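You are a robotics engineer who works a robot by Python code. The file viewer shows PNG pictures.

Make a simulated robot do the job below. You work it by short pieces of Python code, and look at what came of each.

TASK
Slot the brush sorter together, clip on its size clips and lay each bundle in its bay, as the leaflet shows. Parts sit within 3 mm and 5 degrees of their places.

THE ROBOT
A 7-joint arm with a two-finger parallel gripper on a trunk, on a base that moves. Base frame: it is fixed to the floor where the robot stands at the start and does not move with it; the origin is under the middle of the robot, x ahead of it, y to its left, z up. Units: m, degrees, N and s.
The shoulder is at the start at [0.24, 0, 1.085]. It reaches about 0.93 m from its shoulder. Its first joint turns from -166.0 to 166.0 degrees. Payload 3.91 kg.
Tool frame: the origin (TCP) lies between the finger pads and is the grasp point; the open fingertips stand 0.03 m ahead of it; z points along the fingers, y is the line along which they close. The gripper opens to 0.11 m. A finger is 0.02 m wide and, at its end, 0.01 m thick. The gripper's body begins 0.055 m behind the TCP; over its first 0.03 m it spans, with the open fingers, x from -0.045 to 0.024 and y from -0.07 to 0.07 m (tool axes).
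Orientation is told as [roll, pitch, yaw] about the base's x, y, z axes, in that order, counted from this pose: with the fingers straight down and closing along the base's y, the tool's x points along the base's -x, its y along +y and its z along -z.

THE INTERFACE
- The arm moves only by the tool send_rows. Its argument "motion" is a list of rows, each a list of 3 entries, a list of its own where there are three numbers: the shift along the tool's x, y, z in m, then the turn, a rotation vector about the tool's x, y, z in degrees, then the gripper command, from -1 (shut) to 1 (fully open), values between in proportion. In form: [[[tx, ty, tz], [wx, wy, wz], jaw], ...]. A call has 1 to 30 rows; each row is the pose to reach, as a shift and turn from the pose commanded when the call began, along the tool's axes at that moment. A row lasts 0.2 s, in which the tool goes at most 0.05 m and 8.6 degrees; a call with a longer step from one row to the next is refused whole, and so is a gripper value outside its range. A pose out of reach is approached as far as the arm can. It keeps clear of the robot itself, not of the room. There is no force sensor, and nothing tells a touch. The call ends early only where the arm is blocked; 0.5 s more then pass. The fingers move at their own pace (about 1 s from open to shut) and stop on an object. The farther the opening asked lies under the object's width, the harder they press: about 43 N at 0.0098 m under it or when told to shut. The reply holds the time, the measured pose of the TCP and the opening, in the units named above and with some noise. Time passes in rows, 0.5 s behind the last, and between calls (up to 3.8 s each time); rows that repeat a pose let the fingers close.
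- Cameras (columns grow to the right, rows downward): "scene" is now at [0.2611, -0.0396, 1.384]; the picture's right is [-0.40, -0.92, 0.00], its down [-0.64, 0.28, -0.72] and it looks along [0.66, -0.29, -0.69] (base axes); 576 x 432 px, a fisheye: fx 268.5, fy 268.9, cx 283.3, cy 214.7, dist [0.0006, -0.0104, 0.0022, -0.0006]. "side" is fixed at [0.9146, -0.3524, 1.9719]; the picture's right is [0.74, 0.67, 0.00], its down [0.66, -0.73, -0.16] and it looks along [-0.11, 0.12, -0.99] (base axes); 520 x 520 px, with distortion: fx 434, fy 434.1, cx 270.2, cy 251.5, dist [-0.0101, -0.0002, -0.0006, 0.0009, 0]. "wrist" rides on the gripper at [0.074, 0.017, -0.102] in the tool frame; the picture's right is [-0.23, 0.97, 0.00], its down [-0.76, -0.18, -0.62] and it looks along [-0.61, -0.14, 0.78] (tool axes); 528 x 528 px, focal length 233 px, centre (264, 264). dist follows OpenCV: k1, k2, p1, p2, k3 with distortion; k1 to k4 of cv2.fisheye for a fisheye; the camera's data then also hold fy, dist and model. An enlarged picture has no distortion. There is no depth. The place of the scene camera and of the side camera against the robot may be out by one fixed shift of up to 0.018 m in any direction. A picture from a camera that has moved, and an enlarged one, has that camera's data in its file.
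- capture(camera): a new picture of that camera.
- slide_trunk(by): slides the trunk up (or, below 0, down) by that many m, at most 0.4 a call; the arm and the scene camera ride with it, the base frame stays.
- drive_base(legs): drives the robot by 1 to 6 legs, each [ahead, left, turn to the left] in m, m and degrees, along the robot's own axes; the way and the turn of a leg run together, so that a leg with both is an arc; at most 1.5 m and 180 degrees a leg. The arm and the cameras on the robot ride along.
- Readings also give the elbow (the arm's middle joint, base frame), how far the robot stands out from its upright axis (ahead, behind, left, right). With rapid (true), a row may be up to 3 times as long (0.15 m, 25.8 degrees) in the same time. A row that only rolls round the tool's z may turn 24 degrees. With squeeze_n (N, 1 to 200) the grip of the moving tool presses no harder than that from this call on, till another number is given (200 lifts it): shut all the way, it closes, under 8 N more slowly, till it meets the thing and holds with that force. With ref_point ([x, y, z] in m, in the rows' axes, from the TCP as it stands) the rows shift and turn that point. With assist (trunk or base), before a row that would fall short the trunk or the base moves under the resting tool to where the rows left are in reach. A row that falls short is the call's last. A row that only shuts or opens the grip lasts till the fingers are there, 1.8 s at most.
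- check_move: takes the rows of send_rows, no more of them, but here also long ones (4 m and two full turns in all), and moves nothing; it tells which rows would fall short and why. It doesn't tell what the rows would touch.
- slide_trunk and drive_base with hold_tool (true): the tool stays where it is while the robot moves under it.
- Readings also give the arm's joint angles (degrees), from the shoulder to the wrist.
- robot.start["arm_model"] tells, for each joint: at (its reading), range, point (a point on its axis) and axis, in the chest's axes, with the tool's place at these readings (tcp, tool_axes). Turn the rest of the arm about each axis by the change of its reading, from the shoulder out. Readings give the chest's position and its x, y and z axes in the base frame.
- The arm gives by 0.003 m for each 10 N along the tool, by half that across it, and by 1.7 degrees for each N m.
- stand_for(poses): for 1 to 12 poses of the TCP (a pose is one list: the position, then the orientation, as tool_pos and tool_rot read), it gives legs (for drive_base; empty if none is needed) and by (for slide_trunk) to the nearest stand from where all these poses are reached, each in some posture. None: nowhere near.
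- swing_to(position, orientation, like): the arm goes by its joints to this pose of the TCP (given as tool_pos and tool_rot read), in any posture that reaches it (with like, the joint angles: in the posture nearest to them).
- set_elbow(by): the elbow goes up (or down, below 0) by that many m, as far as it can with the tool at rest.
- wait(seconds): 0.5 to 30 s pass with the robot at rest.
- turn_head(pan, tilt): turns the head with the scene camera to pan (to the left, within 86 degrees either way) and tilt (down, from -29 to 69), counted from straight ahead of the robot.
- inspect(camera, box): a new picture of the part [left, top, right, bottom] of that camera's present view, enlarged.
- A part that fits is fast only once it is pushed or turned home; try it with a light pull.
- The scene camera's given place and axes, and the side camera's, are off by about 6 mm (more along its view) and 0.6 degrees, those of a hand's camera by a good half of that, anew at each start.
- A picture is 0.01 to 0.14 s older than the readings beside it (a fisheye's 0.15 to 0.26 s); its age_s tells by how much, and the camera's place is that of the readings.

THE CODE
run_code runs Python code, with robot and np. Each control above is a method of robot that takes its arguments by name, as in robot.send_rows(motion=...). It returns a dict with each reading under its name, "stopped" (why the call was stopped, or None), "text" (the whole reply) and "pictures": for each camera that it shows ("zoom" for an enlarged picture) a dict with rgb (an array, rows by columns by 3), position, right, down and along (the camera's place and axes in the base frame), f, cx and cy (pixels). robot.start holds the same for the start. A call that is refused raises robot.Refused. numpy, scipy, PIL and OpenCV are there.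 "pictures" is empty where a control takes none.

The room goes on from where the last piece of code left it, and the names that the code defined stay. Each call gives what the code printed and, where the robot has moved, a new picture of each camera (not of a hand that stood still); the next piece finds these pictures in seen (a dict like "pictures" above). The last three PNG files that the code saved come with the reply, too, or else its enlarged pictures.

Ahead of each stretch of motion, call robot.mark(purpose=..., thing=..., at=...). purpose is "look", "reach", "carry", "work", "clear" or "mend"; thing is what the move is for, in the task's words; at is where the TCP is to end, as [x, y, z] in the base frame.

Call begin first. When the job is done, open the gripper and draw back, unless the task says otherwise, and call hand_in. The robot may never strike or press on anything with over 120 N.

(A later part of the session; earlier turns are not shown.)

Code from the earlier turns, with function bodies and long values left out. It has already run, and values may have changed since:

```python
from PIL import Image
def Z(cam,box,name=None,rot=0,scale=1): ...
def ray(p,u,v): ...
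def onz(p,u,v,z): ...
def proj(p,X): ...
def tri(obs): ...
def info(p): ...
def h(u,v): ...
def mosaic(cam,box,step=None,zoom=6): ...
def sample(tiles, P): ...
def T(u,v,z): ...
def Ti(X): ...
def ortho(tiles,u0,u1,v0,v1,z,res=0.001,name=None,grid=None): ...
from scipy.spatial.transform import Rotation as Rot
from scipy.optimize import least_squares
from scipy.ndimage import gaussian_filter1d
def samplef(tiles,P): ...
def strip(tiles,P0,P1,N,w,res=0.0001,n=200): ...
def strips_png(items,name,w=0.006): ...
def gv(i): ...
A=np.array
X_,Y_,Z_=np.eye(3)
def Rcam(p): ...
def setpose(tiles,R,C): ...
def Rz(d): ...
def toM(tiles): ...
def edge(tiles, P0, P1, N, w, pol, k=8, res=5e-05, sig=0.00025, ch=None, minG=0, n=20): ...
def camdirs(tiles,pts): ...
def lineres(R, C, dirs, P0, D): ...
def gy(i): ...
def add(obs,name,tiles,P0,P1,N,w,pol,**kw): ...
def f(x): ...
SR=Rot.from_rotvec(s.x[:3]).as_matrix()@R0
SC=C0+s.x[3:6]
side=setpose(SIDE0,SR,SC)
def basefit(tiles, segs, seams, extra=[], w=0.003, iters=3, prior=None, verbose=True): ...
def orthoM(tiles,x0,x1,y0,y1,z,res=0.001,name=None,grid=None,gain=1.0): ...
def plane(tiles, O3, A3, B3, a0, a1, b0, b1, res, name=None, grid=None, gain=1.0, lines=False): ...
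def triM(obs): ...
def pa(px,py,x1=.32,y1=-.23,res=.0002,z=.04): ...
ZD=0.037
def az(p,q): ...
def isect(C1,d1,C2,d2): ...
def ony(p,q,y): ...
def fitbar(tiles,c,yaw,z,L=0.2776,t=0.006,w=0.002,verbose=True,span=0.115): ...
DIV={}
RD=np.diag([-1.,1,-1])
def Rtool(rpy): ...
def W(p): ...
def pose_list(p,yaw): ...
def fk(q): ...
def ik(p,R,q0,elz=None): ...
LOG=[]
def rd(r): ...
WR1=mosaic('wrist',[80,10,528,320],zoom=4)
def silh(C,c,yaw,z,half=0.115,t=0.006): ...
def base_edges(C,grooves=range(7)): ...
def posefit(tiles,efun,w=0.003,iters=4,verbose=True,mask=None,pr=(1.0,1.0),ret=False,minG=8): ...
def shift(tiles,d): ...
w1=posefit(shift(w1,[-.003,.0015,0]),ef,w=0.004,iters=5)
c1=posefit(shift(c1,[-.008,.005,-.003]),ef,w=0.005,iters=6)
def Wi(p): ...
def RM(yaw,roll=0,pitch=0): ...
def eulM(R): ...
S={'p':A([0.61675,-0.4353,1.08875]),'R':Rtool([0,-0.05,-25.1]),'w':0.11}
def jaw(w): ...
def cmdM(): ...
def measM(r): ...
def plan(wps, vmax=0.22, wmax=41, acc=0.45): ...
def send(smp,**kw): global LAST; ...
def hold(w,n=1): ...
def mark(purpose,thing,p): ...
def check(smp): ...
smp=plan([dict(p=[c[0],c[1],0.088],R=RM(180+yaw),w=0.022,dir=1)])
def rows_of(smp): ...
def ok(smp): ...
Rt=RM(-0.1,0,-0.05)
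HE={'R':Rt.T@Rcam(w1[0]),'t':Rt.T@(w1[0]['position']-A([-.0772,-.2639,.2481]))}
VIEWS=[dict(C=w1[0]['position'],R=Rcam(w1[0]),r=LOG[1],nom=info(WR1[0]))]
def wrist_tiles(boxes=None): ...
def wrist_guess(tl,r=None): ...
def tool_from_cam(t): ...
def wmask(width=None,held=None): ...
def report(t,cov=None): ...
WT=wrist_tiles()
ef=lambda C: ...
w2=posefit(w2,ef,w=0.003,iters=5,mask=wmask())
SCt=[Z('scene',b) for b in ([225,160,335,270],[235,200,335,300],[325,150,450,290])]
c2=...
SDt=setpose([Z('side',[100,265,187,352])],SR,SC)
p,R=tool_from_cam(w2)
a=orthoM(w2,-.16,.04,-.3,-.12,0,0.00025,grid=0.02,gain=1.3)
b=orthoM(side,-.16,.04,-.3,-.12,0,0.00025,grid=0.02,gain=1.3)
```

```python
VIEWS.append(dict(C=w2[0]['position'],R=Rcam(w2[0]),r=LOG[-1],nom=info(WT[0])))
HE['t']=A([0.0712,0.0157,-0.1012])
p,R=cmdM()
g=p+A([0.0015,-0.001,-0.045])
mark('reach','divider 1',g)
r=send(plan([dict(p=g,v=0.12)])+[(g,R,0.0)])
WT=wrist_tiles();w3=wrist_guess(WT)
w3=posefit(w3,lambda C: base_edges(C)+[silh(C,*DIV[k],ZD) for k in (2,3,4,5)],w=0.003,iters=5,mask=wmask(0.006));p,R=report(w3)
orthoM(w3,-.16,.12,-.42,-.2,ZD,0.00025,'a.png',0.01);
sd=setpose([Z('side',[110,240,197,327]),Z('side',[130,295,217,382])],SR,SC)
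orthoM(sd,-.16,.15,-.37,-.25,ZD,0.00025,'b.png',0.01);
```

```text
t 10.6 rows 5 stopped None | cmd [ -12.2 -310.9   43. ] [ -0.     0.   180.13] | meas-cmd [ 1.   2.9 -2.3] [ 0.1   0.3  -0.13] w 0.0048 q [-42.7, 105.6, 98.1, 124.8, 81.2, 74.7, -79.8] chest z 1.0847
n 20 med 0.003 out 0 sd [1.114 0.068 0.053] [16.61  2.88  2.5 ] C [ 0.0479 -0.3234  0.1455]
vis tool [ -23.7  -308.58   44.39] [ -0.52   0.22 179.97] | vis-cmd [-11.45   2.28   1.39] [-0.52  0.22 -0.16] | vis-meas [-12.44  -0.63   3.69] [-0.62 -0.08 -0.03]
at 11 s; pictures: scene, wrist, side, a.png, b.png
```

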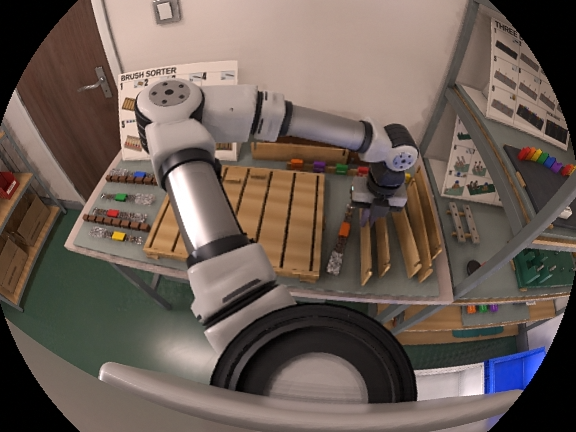

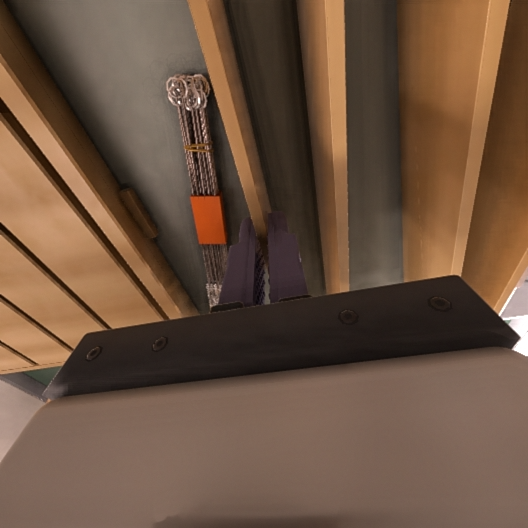

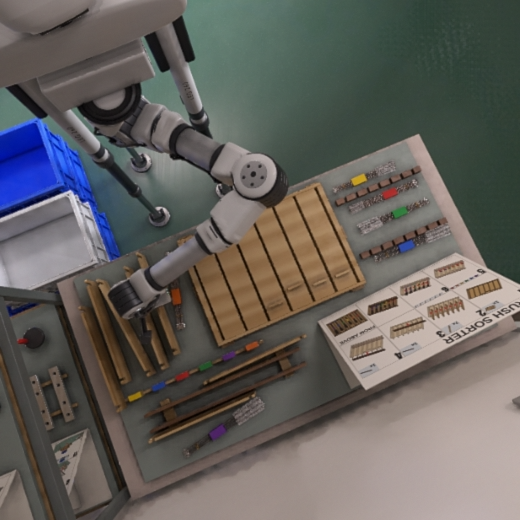

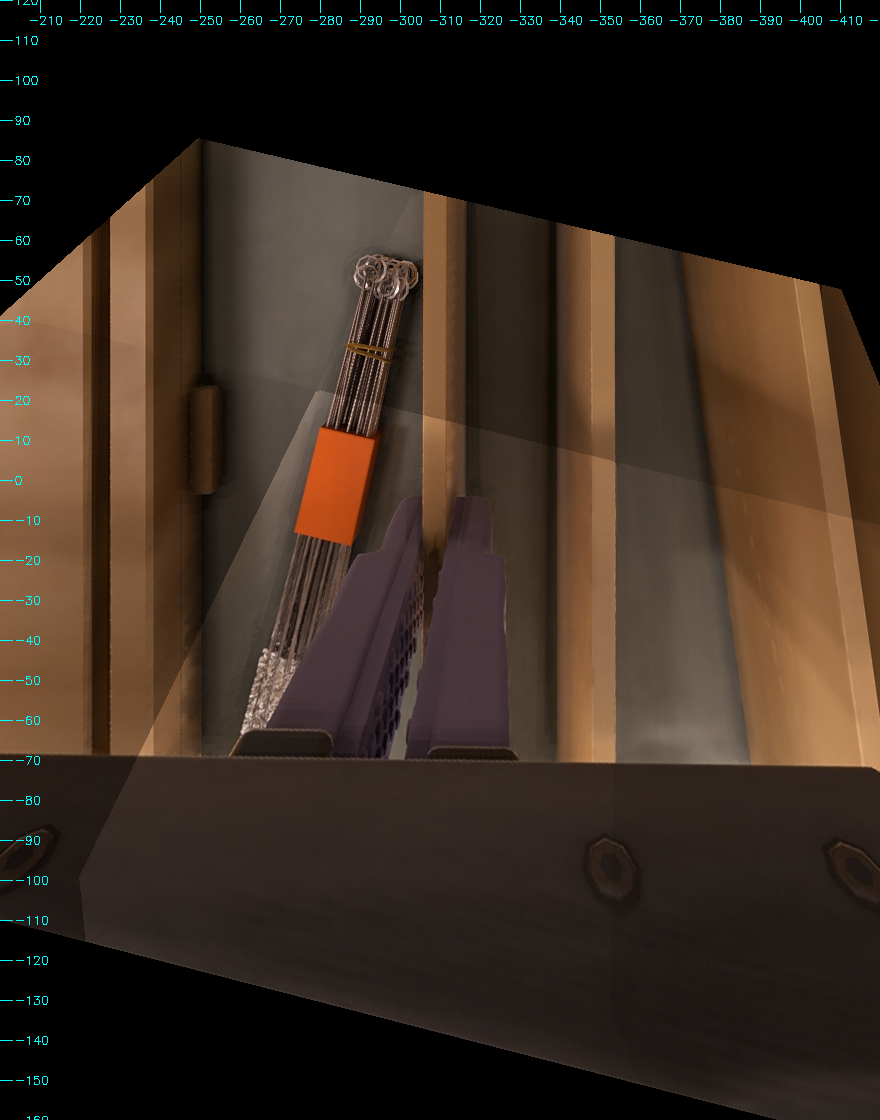

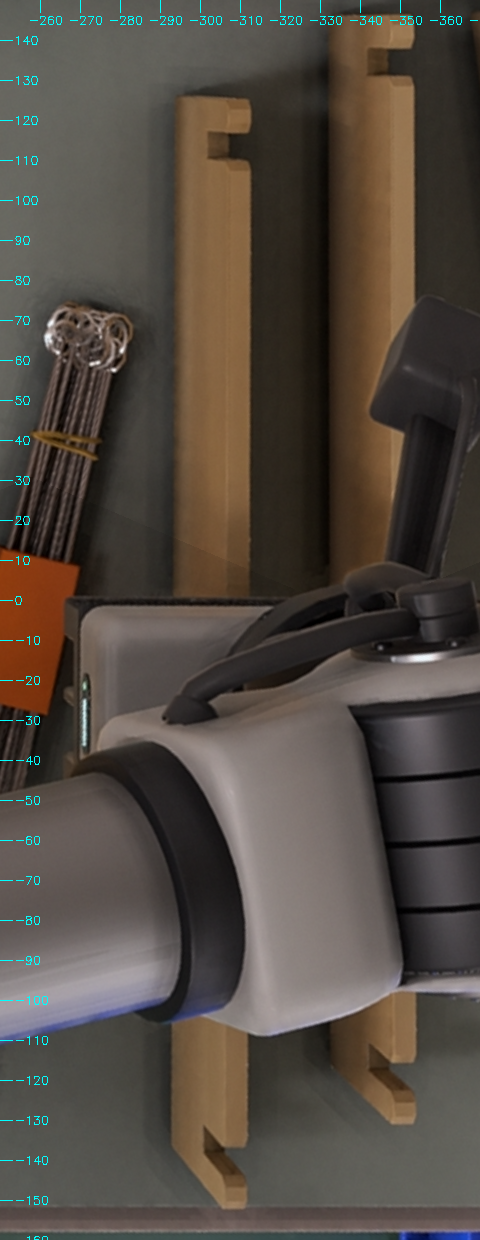

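```python
p,R=cmdM()
tg=A([0.0016,0.189,0.076])
smp=plan([dict(p=p+[0,0,0.068],blend=0.03,v=0.15),dict(p=tg+[0,0,0.03],R=RM(180),blend=0.025),dict(p=tg,v=0.08)])
print(len(smp),A([s[0] for s in smp]).round(3)[[0,1,2,3,4,5,-6,-5,-4,-3,-2,-1]])
if ok(smp):
    mark('carry','divider 1',tg); r=send(smp)
WT=wrist_tiles();w4=wrist_guess(WT)
orthoM(w4,-.12,.14,0.03,.3,0,0.00025,'a.png',0.01);
sd=setpose([Z('side',[285,170,372,257]),Z('side',[305,225,392,312])],SR,SC)
orthoM(sd,-.16,.16,.13,.25,0.07,0.00025,'b.png',0.01);
```

```text
16 [[-0.012 -0.311  0.052]
 [-0.012 -0.311  0.077]
 [-0.012 -0.299  0.107]
 [-0.011 -0.257  0.11 ]
 [-0.01  -0.213  0.11 ]
 [-0.008 -0.17   0.11 ]
 [-0.002  0.048  0.107]
 [-0.001  0.092  0.107]
 [ 0.     0.135  0.107]
 [ 0.001  0.176  0.104]
 [ 0.002  0.189  0.085]
 [ 0.002  0.189  0.076]]
t 14.4 rows 16 stopped None | cmd [  1.6 189.   76. ] [  0.  -0. 180.] | meas-cmd [ 0.7  0.6 -1.2] [ 0.1  0.3 -0. ] w 0.0048 q [-91.4, 99.1, 92.9, 95.0, 81.1, 86.6, -3.2] chest z 1.0841
at 14 s; pictures: scene, wrist, side, a.png, b.png
```

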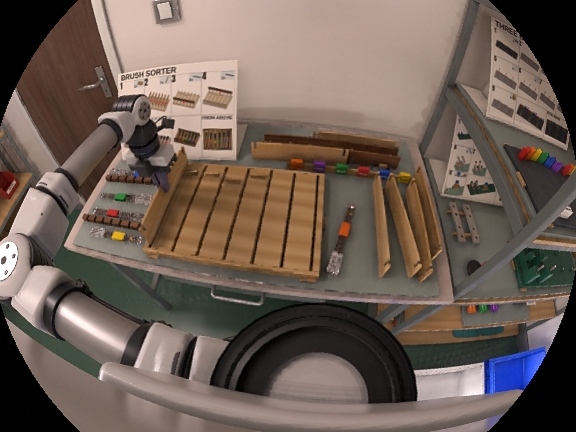

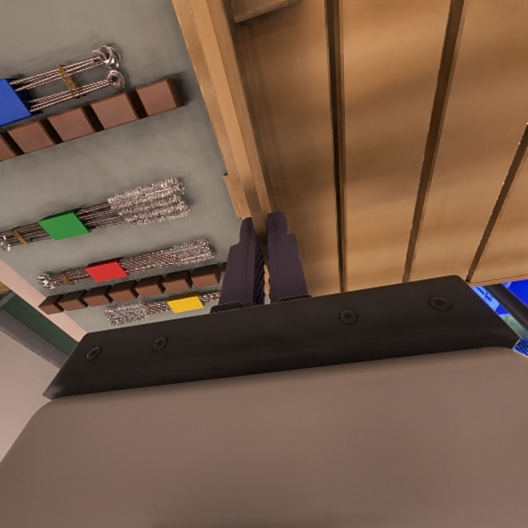

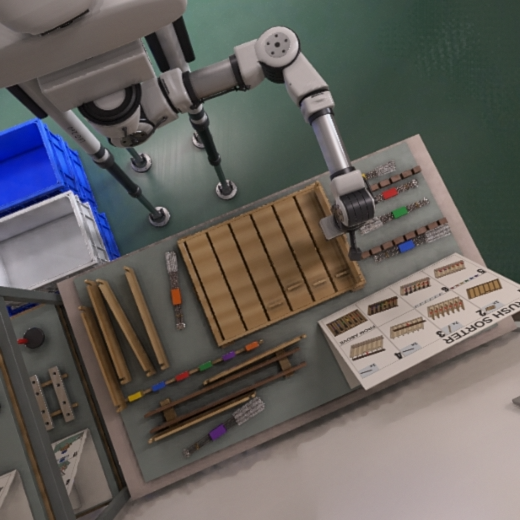

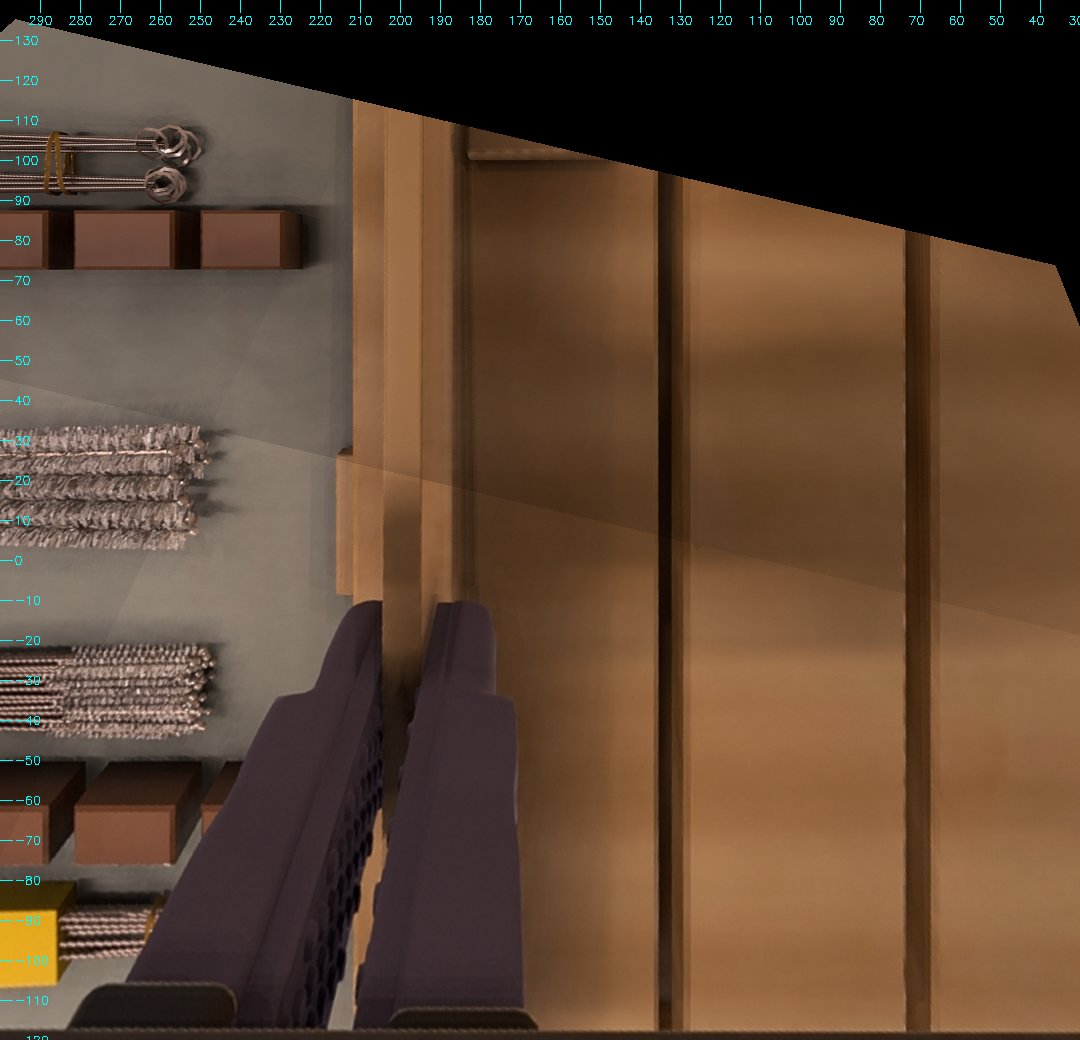

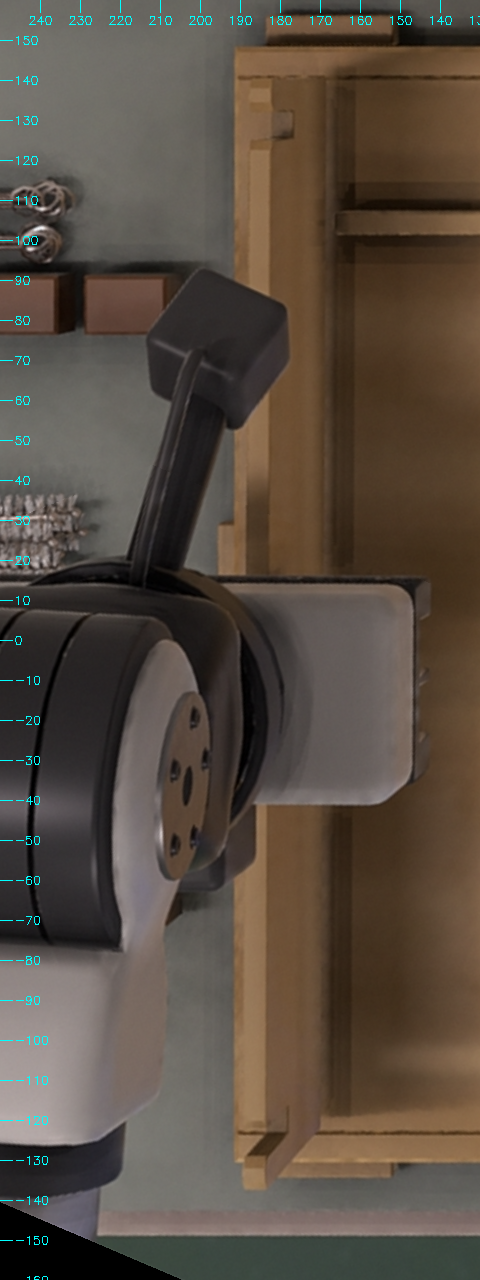

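```python
def scene_view(boxes,efun,w=0.002):
    global CS
    tl=[Z('scene',b) for b in boxes]
    t=posefit(setpose(tl,Rcam(CS[0]),CS[0]['position']),efun,w=w,iters=4);CS=t;return t
CS=c2
c4=scene_view([[120,135,216,231],[125,190,221,286],[205,155,335,285],[360,160,460,290]],lambda C: base_edges(C,range(1,7))+[silh(C,*DIV[k],ZD) for k in (2,3,4)])
w4=shift(wrist_guess(WT),[0.002,-0.0053,0])
w4=posefit(w4,lambda C: base_edges(C,range(1,7)),w=0.002,iters=4,mask=wmask(0.006),pr=(60,30));p,R=report(w4)
DH=0.062;DL=0.139
def div_wire():
    prof=[(-DL,-DH+.0025),(-DL,-.0025),(-DL+.0025,0),(-.1328,0),(-.1303,-.0025),(-.1303,-.024),(-.1237,-.024),(-.1237,-.0025),(-.1212,0)]
    prof=prof+[(-a,c) for a,c in prof[::-1]]+[(DL-.0025,-DH),(-DL+.0025,-DH)]
    L=[]
    for i in range(len(prof)):
        a,c=prof[i];a2,c2_=prof[(i+1)%len(prof)]
        for b in(-.003,.003): L.append((A([a,b,c]),A([a2,b,c2_])))
        L.append((A([a,-.003,c]),A([a,.003,c])))
    return L
def viewat(tiles,X,size,n=700,up=Z_,wires=(),gain=1.4):
    C=tiles[0]['position'];d=A(X)-C;d/=np.linalg.norm(d)
    upv=up if abs(d@up)<0.9 else X_
    r_=np.cross(d,upv);r_/=np.linalg.norm(r_);dn=np.cross(d,r_);res=size/n
    im=plane(tiles,X,r_,dn,-size/2,size/2-1e-9,-size/2,size/2-1e-9,res,gain=gain)[:n,:n].copy()
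    dist=np.linalg.norm(A(X)-C)
    def pr(P): q=P-C;k=dist/(q@d);return A([(q@r_)*k,(q@dn)*k])/res+n/2
    for P0,P1 in wires:
        m=max(2,int(np.linalg.norm(pr(P0)-pr(P1))/9))
        for t in np.linspace(0,1,min(m,1500)):
            x,y=pr(P0+(P1-P0)*t)
            if 0<=x<n-1 and 0<=y<n-1: im[int(round(y)),int(round(x))]=(0,255,255);im[int(round(y))+1,int(round(x))]=(0,255,255)
    return im
def xf(wire,t,R): return [(t+R@a,t+R@b) for a,b in wire]
t=A([0.0015,0.1857,0.070]);Ro=np.eye(3)
wi=xf(div_wire(),t,Ro)
Image.fromarray(np.vstack([np.hstack([viewat(c4,t+[-.125,0,-.03],.1,wires=wi),viewat(c4,t+[.125,0,-.03],.1,wires=wi)]),np.hstack([viewat(sd,t+[-.125,0,-.02],.06,wires=wi),viewat(sd,t+[.125,0,-.02],.06,wires=wi)])])).save('a.png')
Image.fromarray(viewat(w4,t+[.04,0,-.03],.08,n=1000,wires=wi)).save('b.png')
```

```text
n 122 med 0.041 out 2 sd [0.011 0.017 0.008] [0.18 0.14 0.11] C [-0.375  -0.1599  0.5201]
n 27 med 0.008 out 0 sd [0.039 0.042 0.022] [2.   0.13 0.1 ] C [0.0761 0.1692 0.1791]
vis tool [  4.29 185.19  78.4 ] [1.2000e-01 3.3000e-01 1.7995e+02] | vis-cmd [ 2.69 -3.81  2.4 ] [ 0.12  0.33 -0.05] | vis-meas [ 1.95 -4.42  3.6 ] [ 0.02  0.03 -0.05]
Traceback (most recent call last):
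  File "code30", line 36, in <module>
    Image.fromarray(np.vstack([np.hstack([viewat(c4,t+[-.125,0,-.03],.1,wires=wi),viewat(c4,t+[.125,0,-.03],.1,wires=wi)]),np.hstack([viewat(sd,t+[-.125,0,-.02],.06,wires=wi),viewat(sd,t+[.125,0,-.02],.06,wires=wi)])])).save('a.png')
                                                                                                                                                                               ~~~~~~^^^^^^^^^^^^^^^^^^^^^^^^^^^^^^^^^
  File "code30", line 31, in viewat
    if 0<=x<n-1 and 0<=y<n-1: im[int(round(y)),int(round(x))]=(0,255,255);im[int(round(y))+1,int(round(x))]=(0,255,255)
                                                                          ~~^^^^^^^^^^^^^^^^^^^^^^^^^^^^^^^
IndexError: index 700 is out of bounds for axis 0 with size 700
at 14 s; pictures: 152_zoom.png, 153_zoom.png, 154_zoom.png
```

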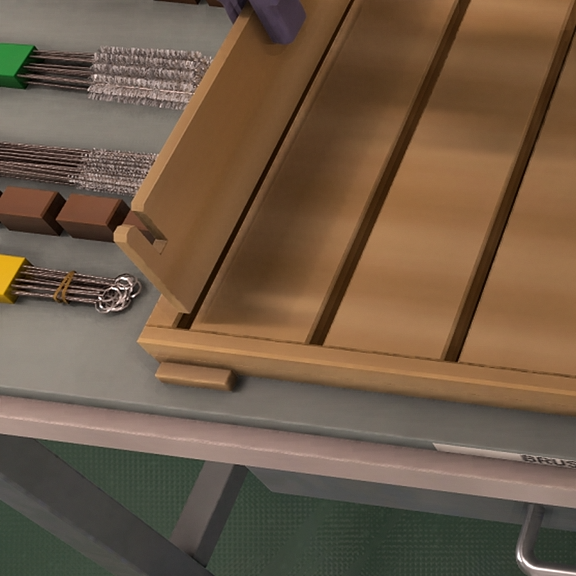

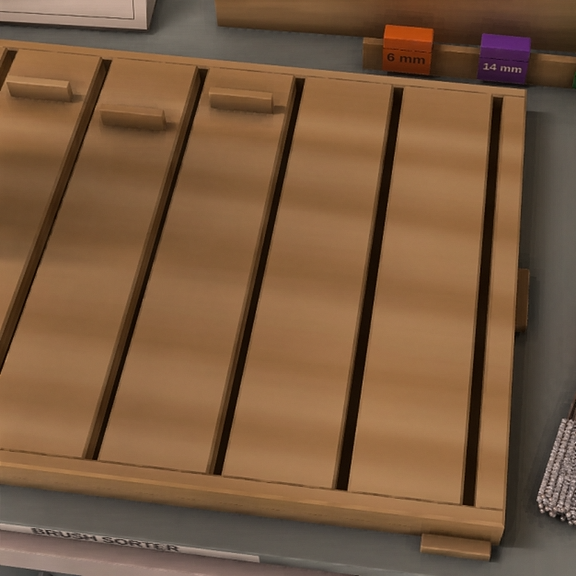

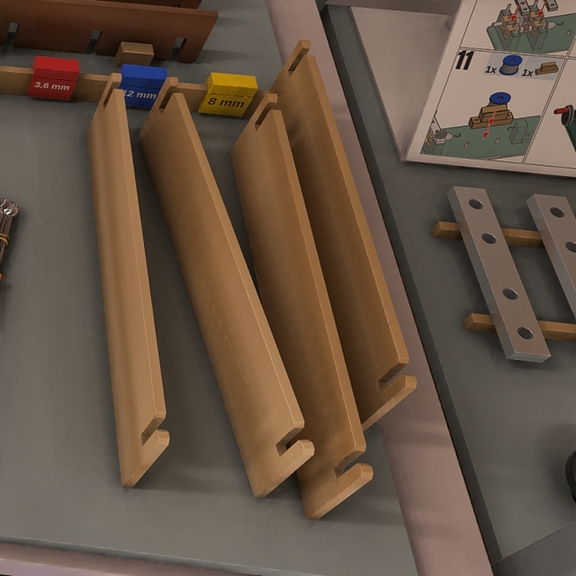

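```python
def viewat(tiles,X,size,n=700,up=Z_,wires=(),gain=1.4):
    C=tiles[0]['position'];d=A(X)-C;d/=np.linalg.norm(d)
    upv=up if abs(d@up)<0.9 else X_
    r_=np.cross(d,upv);r_/=np.linalg.norm(r_);dn=np.cross(d,r_);res=size/n
    im=plane(tiles,X,r_,dn,-size/2,size/2-1e-9,-size/2,size/2-1e-9,res,gain=gain)[:n,:n].copy()
    dist=np.linalg.norm(A(X)-C)
    def pr(P): q=P-C;k=dist/(q@d);return A([(q@r_)*k,(q@dn)*k])/res+n/2
    for P0,P1 in wires:
        m=max(2,int(np.linalg.norm(pr(P0)-pr(P1))/9))
        for t in np.linspace(0,1,min(m,1500)):
            x,y=pr(P0+(P1-P0)*t)
            if 0<=x<n-2 and 0<=y<n-2: im[int(round(y)),int(round(x))]=(0,255,255);im[int(round(y))+1,int(round(x))]=(0,255,255)
    return im
t=A([0.0015,0.1852,0.0725]);Ro=np.eye(3)
wi=xf(div_wire(),t,Ro)
Image.fromarray(np.vstack([np.hstack([viewat(c4,t+[-.125,0,-.03],.1,wires=wi),viewat(c4,t+[.125,0,-.03],.1,wires=wi)]),np.hstack([viewat(sd,t+[-.125,0,-.02],.06,wires=wi),viewat(sd,t+[.125,0,-.02],.06,wires=wi)])])).save('a.png')
Image.fromarray(viewat(w4,t+[.04,0,-.03],.08,n=1000,wires=wi)).save('b.png')
```

```text
at 14 s; pictures: a.png, b.png
```

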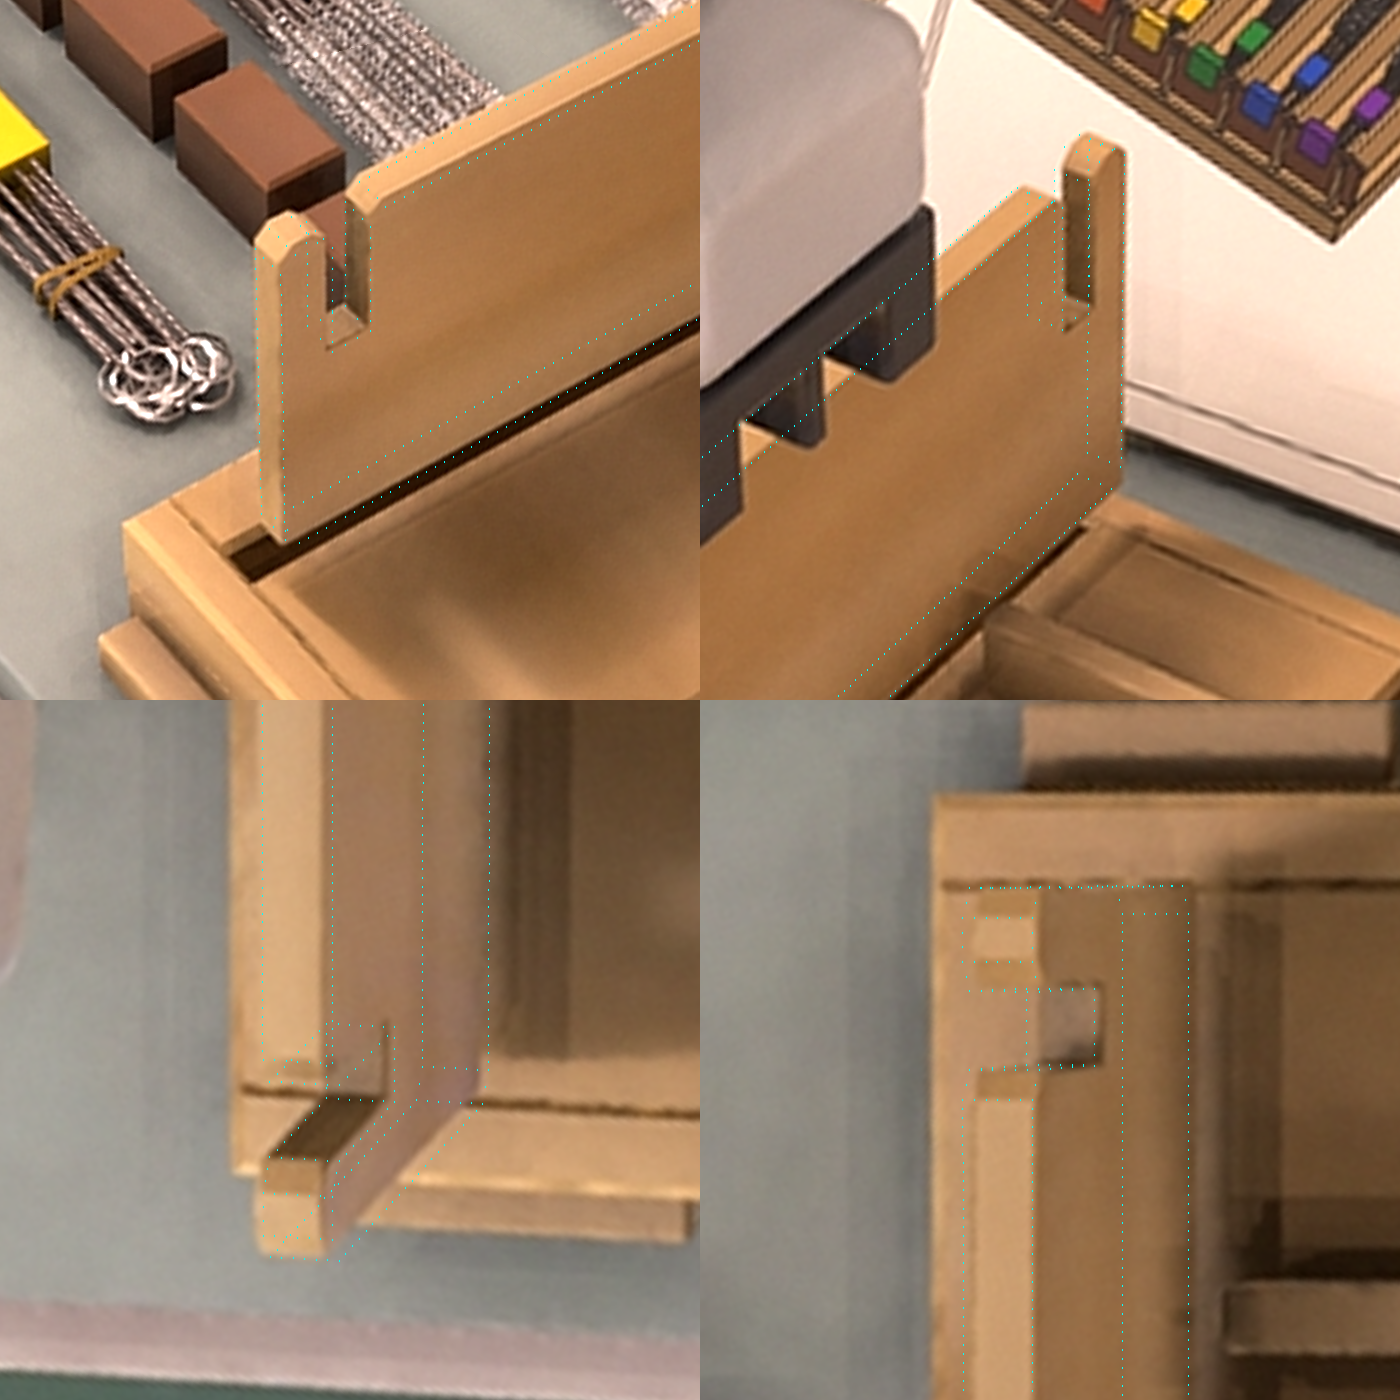

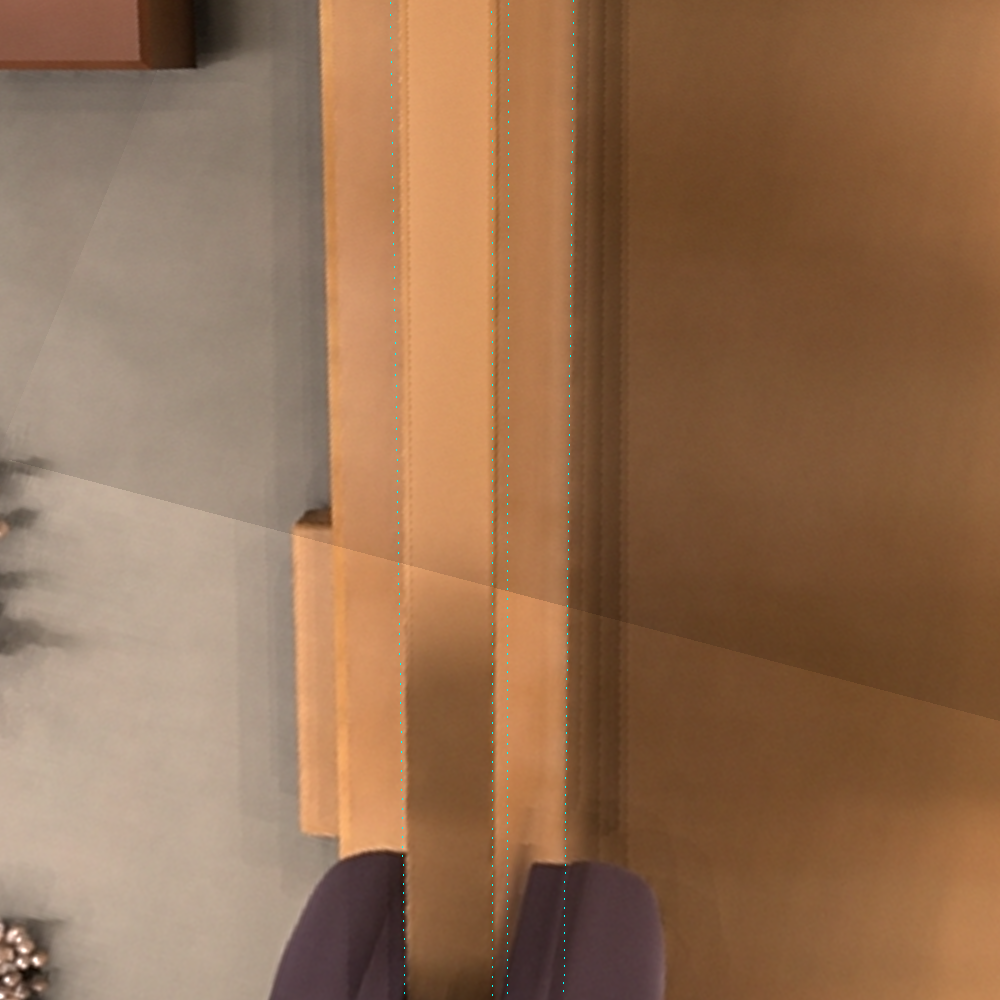

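```python
def cedge(tiles,P0,P1,N,w,k,res=0.00005,sig=0.0002,n=16,minG=5):
    im,ts,ss=strip(tiles,P0,P1,N,w+4*sig,res=res,n=k*n);out=[]
    for j in range(k):
        blk=im[j*n:(j+1)*n]
        if (blk.sum(2)==0).any(): continue
        pr=blk.mean(0);d=np.linalg.norm(gaussian_filter1d(pr,sig/res,axis=0,order=1),axis=1)
        m=np.abs(ss)<=w;i=int(np.where(m,d,-1).argmax())
        if not(m[i-1] and m[i+1]): continue
        G=d[i]*sig/res*2.5
        if G<minG: continue
        o=0.5*(d[i-1]-d[i+1])/(d[i-1]-2*d[i]+d[i+1]);s=ss[i]+o*res;t=ts[j*n:(j+1)*n].mean()
        out.append((P0+(P1-P0)*t+N*s,s,G,pr[max(0,i-int(0.0007/res))],pr[min(len(ss)-1,i+int(0.0007/res))]))
    return out
def woody(c): return c[0]>1.25*c[2] and c[0]>1.12*c[1] and c[1]>1.08*c[2] and c[0]>45
def div_edges(Cl):
    # Cl: camera in the part's frame; returns (P0,P1,weight)
    sb=np.sign(Cl[1]);E=[];b=0.003;bv=0.00015
    E.append((A([-.118,-sb*(b-bv),-bv]),A([.118,-sb*(b-bv),-bv]),1))
    if abs(Cl[1])>0.006: E.append((A([-.13,sb*(b-bv),-DH+bv]),A([.13,sb*(b-bv),-DH+bv]),0.7))
    else: E.append((A([-.118,sb*(b-bv),-bv]),A([.118,sb*(b-bv),-bv]),1))
    for sa in(-1,1):
        if abs(Cl[1])>0.03:
            if Cl[0]*sa<DL: E.append((A([sa*DL,sb*(b-.0003),-.006]),A([sa*DL,sb*(b-.0003),-.056]),1))
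            else: E.append((A([sa*DL,-sb*(b-.0003),-.006]),A([sa*DL,-sb*(b-.0003),-.03]),1))
            for a in(.1303,.1237): E.append((A([sa*a,sb*b,-.005]),A([sa*a,sb*b,-.021]),0.6))
        if abs(Cl[2])>0.8:
            for a in(.1212,.1328): E.append((A([sa*a,-.002,0]),A([sa*a,.002,0]),0.5))
    return E
def objfit(views,t,Ro,efun,w=0.0012,iters=4,prior=None,col=woody,verbose=True,sig0=0.3,step=0.025):
    t=A(t,float);t00=t.copy();R00=Ro.copy()
    for it in range(iters):
        ob=[]
        for vi,(tl,mask) in enumerate(views):
            C=tl[0]['position']
            for a,b,wt in efun(Ro.T@(C-t)):
                P0,P1=t+Ro@a,t+Ro@b;L=np.linalg.norm(b-a);D=(P1-P0)/L
                N=np.cross(D,(P0+P1)/2-C);N/=np.linalg.norm(N)
                e=[x for x in cedge(tl,P0,P1,N,w,max(1,int(L/step))) if col(x[3]) or col(x[4])]
                if not e: continue
                d=camdirs(tl,[x[0] for x in e])
                if mask is not None: d=d[mask(d)]
                if len(d): ob.append((vi,Rcam(tl[0]),C,d,a,(b-a)/L,wt))
        def f(x):
            R=Rot.from_rotvec(x[:3]).as_matrix()@Ro;tt=t+x[3:]
            r=[lineres(Rc,C,d,tt+R@a,R@D)*1e3*wt for vi,Rc,C,d,a,D,wt in ob]
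            pr=prior if prior is not None else [1,1,1,5,5,5]
            r.append(np.degrees(Rot.from_matrix(R@R00.T).as_rotvec())/A(pr[:3])*0.1);r.append((tt-t00)*1e3/A(pr[3:])*0.1)
            return np.concatenate(r)
        s=least_squares(f,np.zeros(6),loss='cauchy',f_scale=sig0 if it==0 else 0.12,x_scale=1e-3)
        Ro=Rot.from_rotvec(s.x[:3]).as_matrix()@Ro;t=t+s.x[3:];w=max(0.0006,w*0.65)
    cov=np.linalg.inv(s.jac.T@s.jac)*0.12**2;sdv=np.sqrt(np.diag(cov))
    if verbose:
        k=0;per={}
        for o in ob: per.setdefault(o[0],[]).extend(s.fun[k:k+len(o[3])]);k+=len(o[3])
        print('obj t',(t*1e3).round(2),'rot',eulM(Ro@RD).round(2),'sd',(sdv[3:]*1e3).round(2),np.degrees(sdv[:3]).round(2),{v:(len(x),round(float(np.median(np.abs(x))),2)) for v,x in per.items()})
    return t,Ro
t,Ro=objfit([(c4,None),(sd,None),(w4,wmask(0.006))],[0.0018,0.1852,0.0725],Rz(-0.22),div_edges)
wi=xf(div_wire(),t,Ro)
Image.fromarray(np.vstack([np.hstack([viewat(c4,t+[-.125,0,-.03],.08,wires=wi),viewat(c4,t+[.125,0,-.03],.08,wires=wi)]),np.hstack([viewat(sd,t+[-.125,0,-.02],.04,wires=wi),viewat(sd,t+[.125,0,-.02],.04,wires=wi)])])).save('a.png')
p,R=tool_from_cam(w4);print('in tool',(R.T@(t-p)*1e3).round(2),np.degrees(Rot.from_matrix(R.T@Ro@RM(180)).as_rotvec()).round(2))
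```

```text
obj t [  1.56 185.24  72.15] rot [-0.06  0.1  -0.32] sd [0.1  0.1  0.14] [0.1  0.09 0.04] {0: (18, 0.02), 1: (21, 0.09), 2: (7, 0.02)}
in tool [-2.69 -0.03  6.27] [-0.18  0.23  0.26]
at 14 s; pictures: a.png
```

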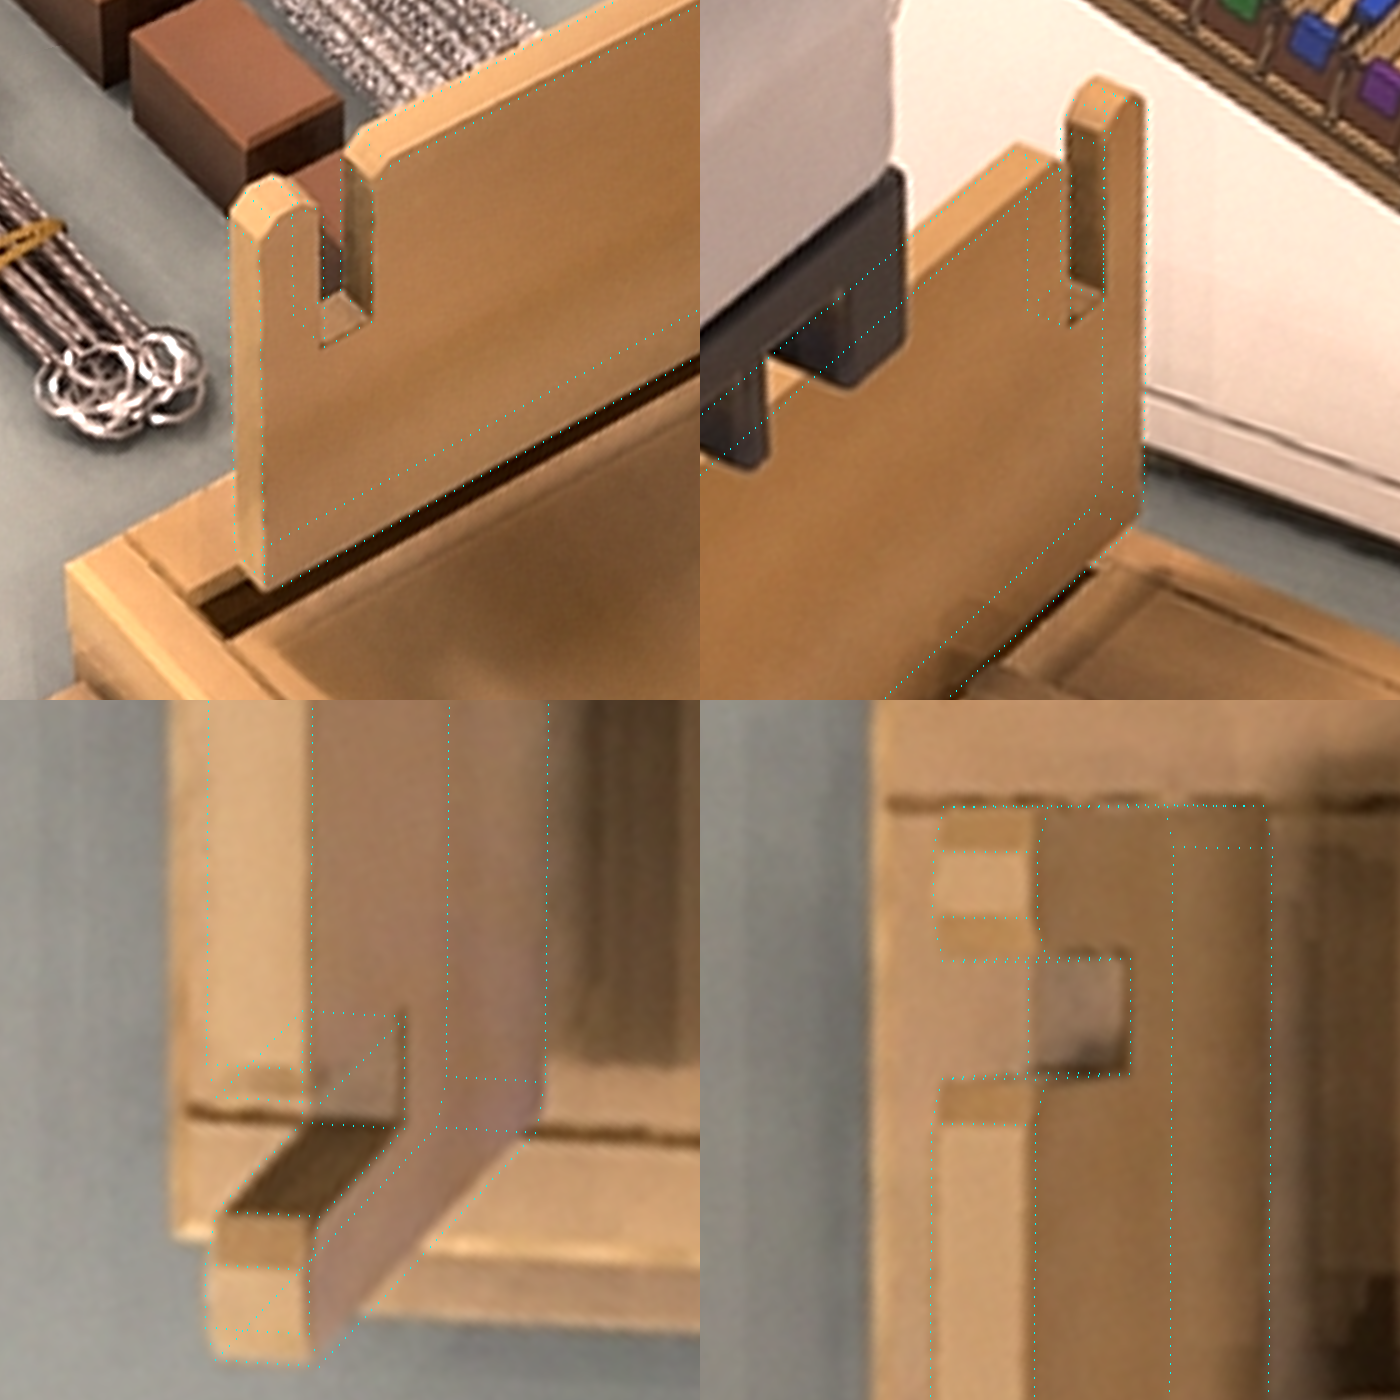

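```python
VIEWS.append(dict(C=w4[0]['position'],R=Rcam(w4[0]),r=LOG[-1],nom=info(WT[0])))
INH={'t':Rcam(w4[0]).T@(t-w4[0]['position']),'R':Rcam(w4[0]).T@Ro}   # divider in the hand camera's frame
def corrected(t,Ro,tt,Rt=np.eye(3)):
    p,R=cmdM();dR=Rt@Ro.T
    return A(tt)+dR@(p-t),dR@R
def sidebox(X,s=87):
    p0=robot.start['pictures']['side'];q=dict(p0,right=SR[:,0],down=SR[:,1],along=SR[:,2],position=SC);u,v=proj(q,A(X))[0]
    x=int(np.clip(u-s/2,0,520-s));y=int(np.clip(v-s/2,0,520-s));return [x,y,x+s,y+s]
def scenebox(X,s=96):
    d=(A(X)-CS[0]['position'])@Rcam(CS[0]);th=np.arctan2(np.hypot(d[0],d[1]),d[2]);k=[0.0006,-0.0104,0.0022,-0.0006]
    thd=th*(1+k[0]*th**2+k[1]*th**4+k[2]*th**6+k[3]*th**8);u=283.3+268.5*thd*d[0]/np.hypot(d[0],d[1]);v=214.7+268.9*thd*d[1]/np.hypot(d[0],d[1])
    x=int(np.clip(u-s/2,0,576-s));y=int(np.clip(v-s/2,0,432-s));return [x,y,x+s,y+s]
def side_view(pts): return setpose([Z('side',sidebox(X)) for X in pts],SR,SC)
LEFT=[2,3,4,5]; DONE=[]
def static_edges(C,skip=()):
    free=[i for i in range(7) if i not in DONE and i not in skip]
    return base_edges(C,free)+[silh(C,*DIV[k],ZD) for k in LEFT if k<6]
def look_div(t,Ro,gi,show=True,w=0.0012):
    global cV,sV,wV
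    cV=scene_view([scenebox(t+[-.09,0,-.03]),scenebox(t+[.08,0,-.03]),scenebox([0,-.06,0],130),scenebox([-0.03,-.4,0.03],130)],lambda C: static_edges(C,[gi]))
    sV=side_view([t+[-.08,0,0],t+[.08,0,0]])
    WT=wrist_tiles([[150,0,340,190],[320,0,510,190],[150,130,340,320],[320,120,510,310],[0,60,190,250]])
    Rc=Ro@INH['R'].T;wV=setpose(WT,Rc,t-Rc@INH['t'])
    wV=posefit(wV,lambda C: static_edges(C,[gi]),w=0.002,iters=4,mask=wmask(0.006),pr=(60,30));report(wV)
    t,Ro=objfit([(cV,None),(sV,None),(wV,wmask(0.006))],t,Ro,div_edges,w=w)
    if show:
        wi=xf(div_wire(),t,Ro)
        Image.fromarray(np.vstack([np.hstack([viewat(cV,t+[-.125,0,-.03],.08,500,wires=wi),viewat(cV,t+[.125,0,-.03],.08,500,wires=wi)]),np.hstack([viewat(sV,t+[-.125,0,-.02],.04,500,wires=wi),viewat(sV,t+[.125,0,-.02],.04,500,wires=wi)])])).save('a.png')
    return t,Ro
tt=A([0,gy(0),0.0645])
p,R=corrected(t,Ro,tt)
mark('carry','divider 1',p)
r=send(plan([dict(p=p,R=R,v=0.03)]))
t,Ro=look_div(tt,np.eye(3),0)
```

```text
t 15.4 rows 2 stopped None | cmd [  0.  194.3  68.4] [ 6.0000e-02 -1.0000e-01  1.8032e+02] | meas-cmd [ 0.6  0.4 -1.5] [-0.16 -0.1   0.18] w 0.0048 q [-91.8, 98.3, 93.5, 94.6, 82.0, 85.6, -2.9] chest z 1.0841
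n 128 med 0.038 out 0 sd [0.011 0.016 0.007] [0.16 0.12 0.12] C [-0.375  -0.1596  0.52  ]
n 21 med 0.011 out 0 sd [0.049 0.053 0.028] [2.   0.15 0.13] C [0.0744 0.1756 0.1711]
vis tool [  3.06 191.23  69.99] [2.4000e-01 2.0000e-02 1.8042e+02] | vis-cmd [ 3.05 -3.02  1.64] [0.18 0.12 0.1 ] | vis-meas [ 2.42 -3.44  3.09] [ 0.34  0.22 -0.08]
obj t [  0.84 191.56  62.85] rot [-0.27 -0.26  0.21] sd [0.11 0.06 0.15] [0.07 0.08 0.03] {0: (21, 0.08), 1: (26, 0.07), 2: (7, 0.04)}
at 15 s; pictures: scene, wrist, side, a.png
```

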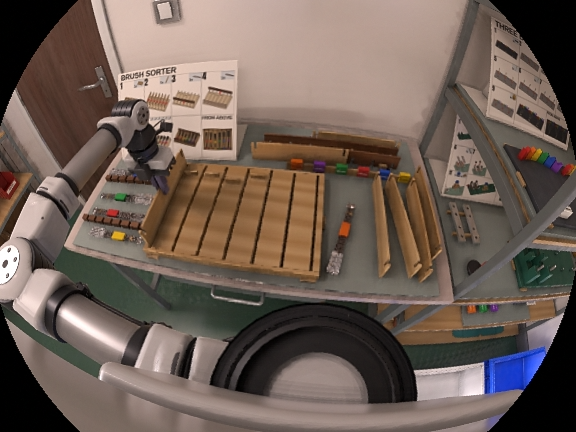

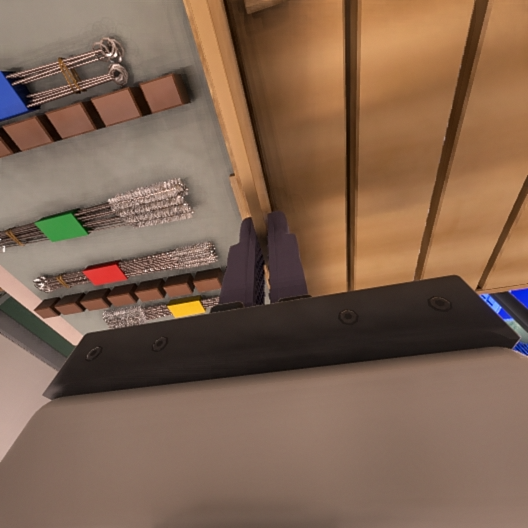

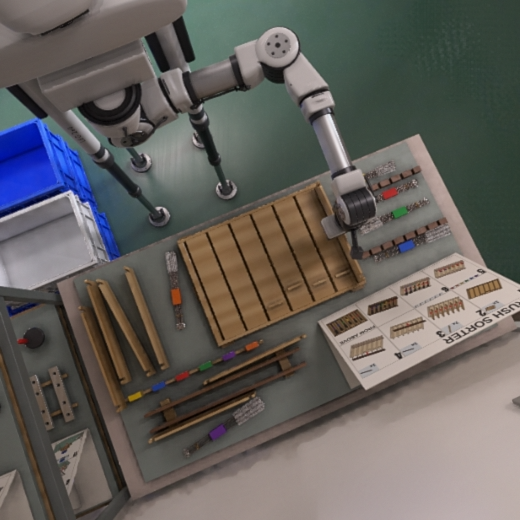

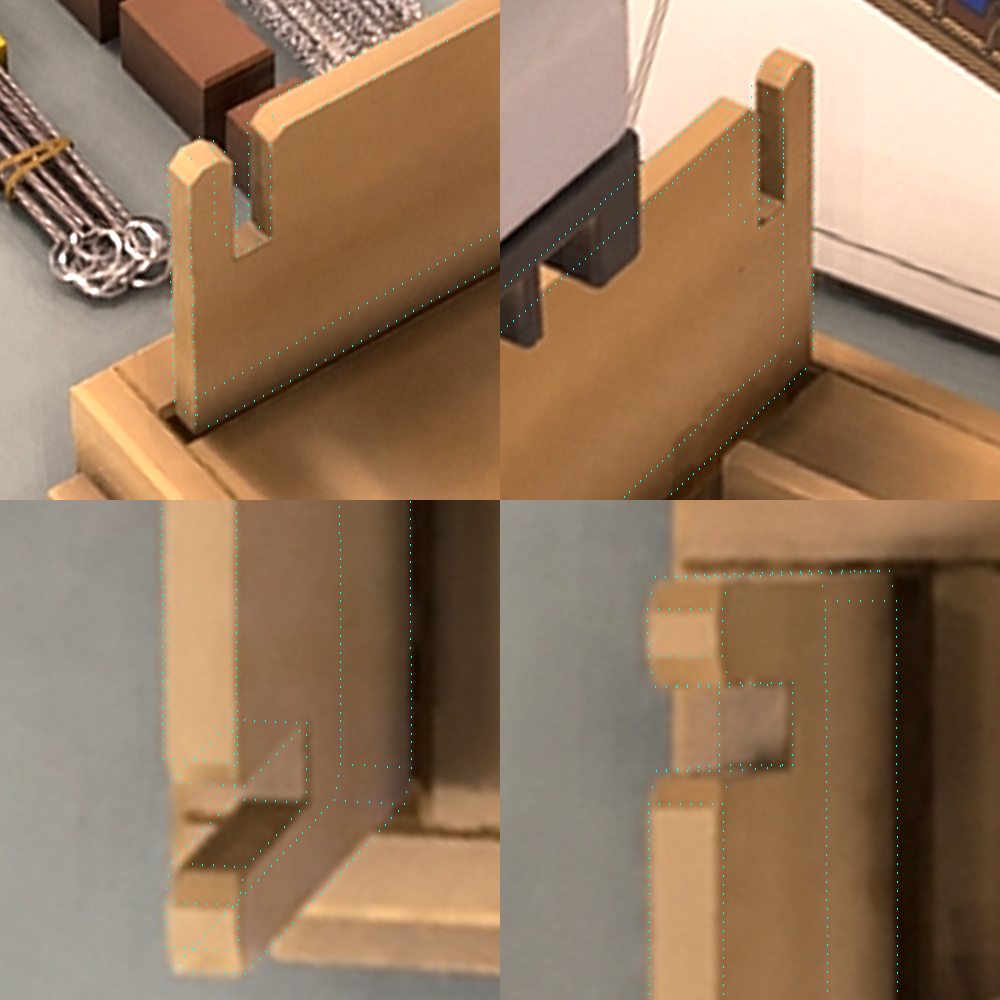

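```python
p0,R0=cmdM()
R1=Rot.from_euler('xyz',[0.1,0.15,-0.15],degrees=True).as_matrix()@R0
p1=p0+A([-0.0006,-0.0008,-0.0008]);p2=p1+A([0,0,-0.0145-0.003])
mark('work','divider 1',p2)
r=send(plan([dict(p=p1,R=R1,v=0.01,blend=0.001),dict(p=p2,v=0.025)]))
t,Ro=look_div(A([0,gy(0),0.0485]),np.eye(3),0,w=0.0015)
```

```text
t 16.7 rows 5 stopped None | cmd [ -0.6 193.5  50.1] [1.6000e-01 5.0000e-02 1.8017e+02] | meas-cmd [ 0.9 -0.7  3.4] [0.14 0.05 0.03] w 0.0048 q [-91.5, 97.5, 94.8, 94.8, 83.1, 84.8, -3.0] chest z 1.0833
n 128 med 0.036 out 1 sd [0.009 0.015 0.007] [0.16 0.11 0.1 ] C [-0.3753 -0.1598  0.5201]
n 19 med 0.008 out 0 sd [0.048 0.05  0.029] [2.   0.14 0.12] C [0.0744 0.1743 0.1563]
vis tool [  2.69 190.1   55.48] [  0.22   0.25 180.23] | vis-cmd [ 3.28 -3.35  5.42] [0.06 0.21 0.06] | vis-meas [ 2.37 -2.65  1.98] [-0.08  0.15  0.03]
obj t [-1.6000e-01  1.8997e+02  5.0430e+01] rot [ 1.06  0.06 -0.03] sd [0.1  0.08 0.15] [0.11 0.09 0.04] {0: (15, 0.06), 1: (20, 0.07), 2: (6, 0.07)}
at 17 s; pictures: scene, wrist, side, a.png
```

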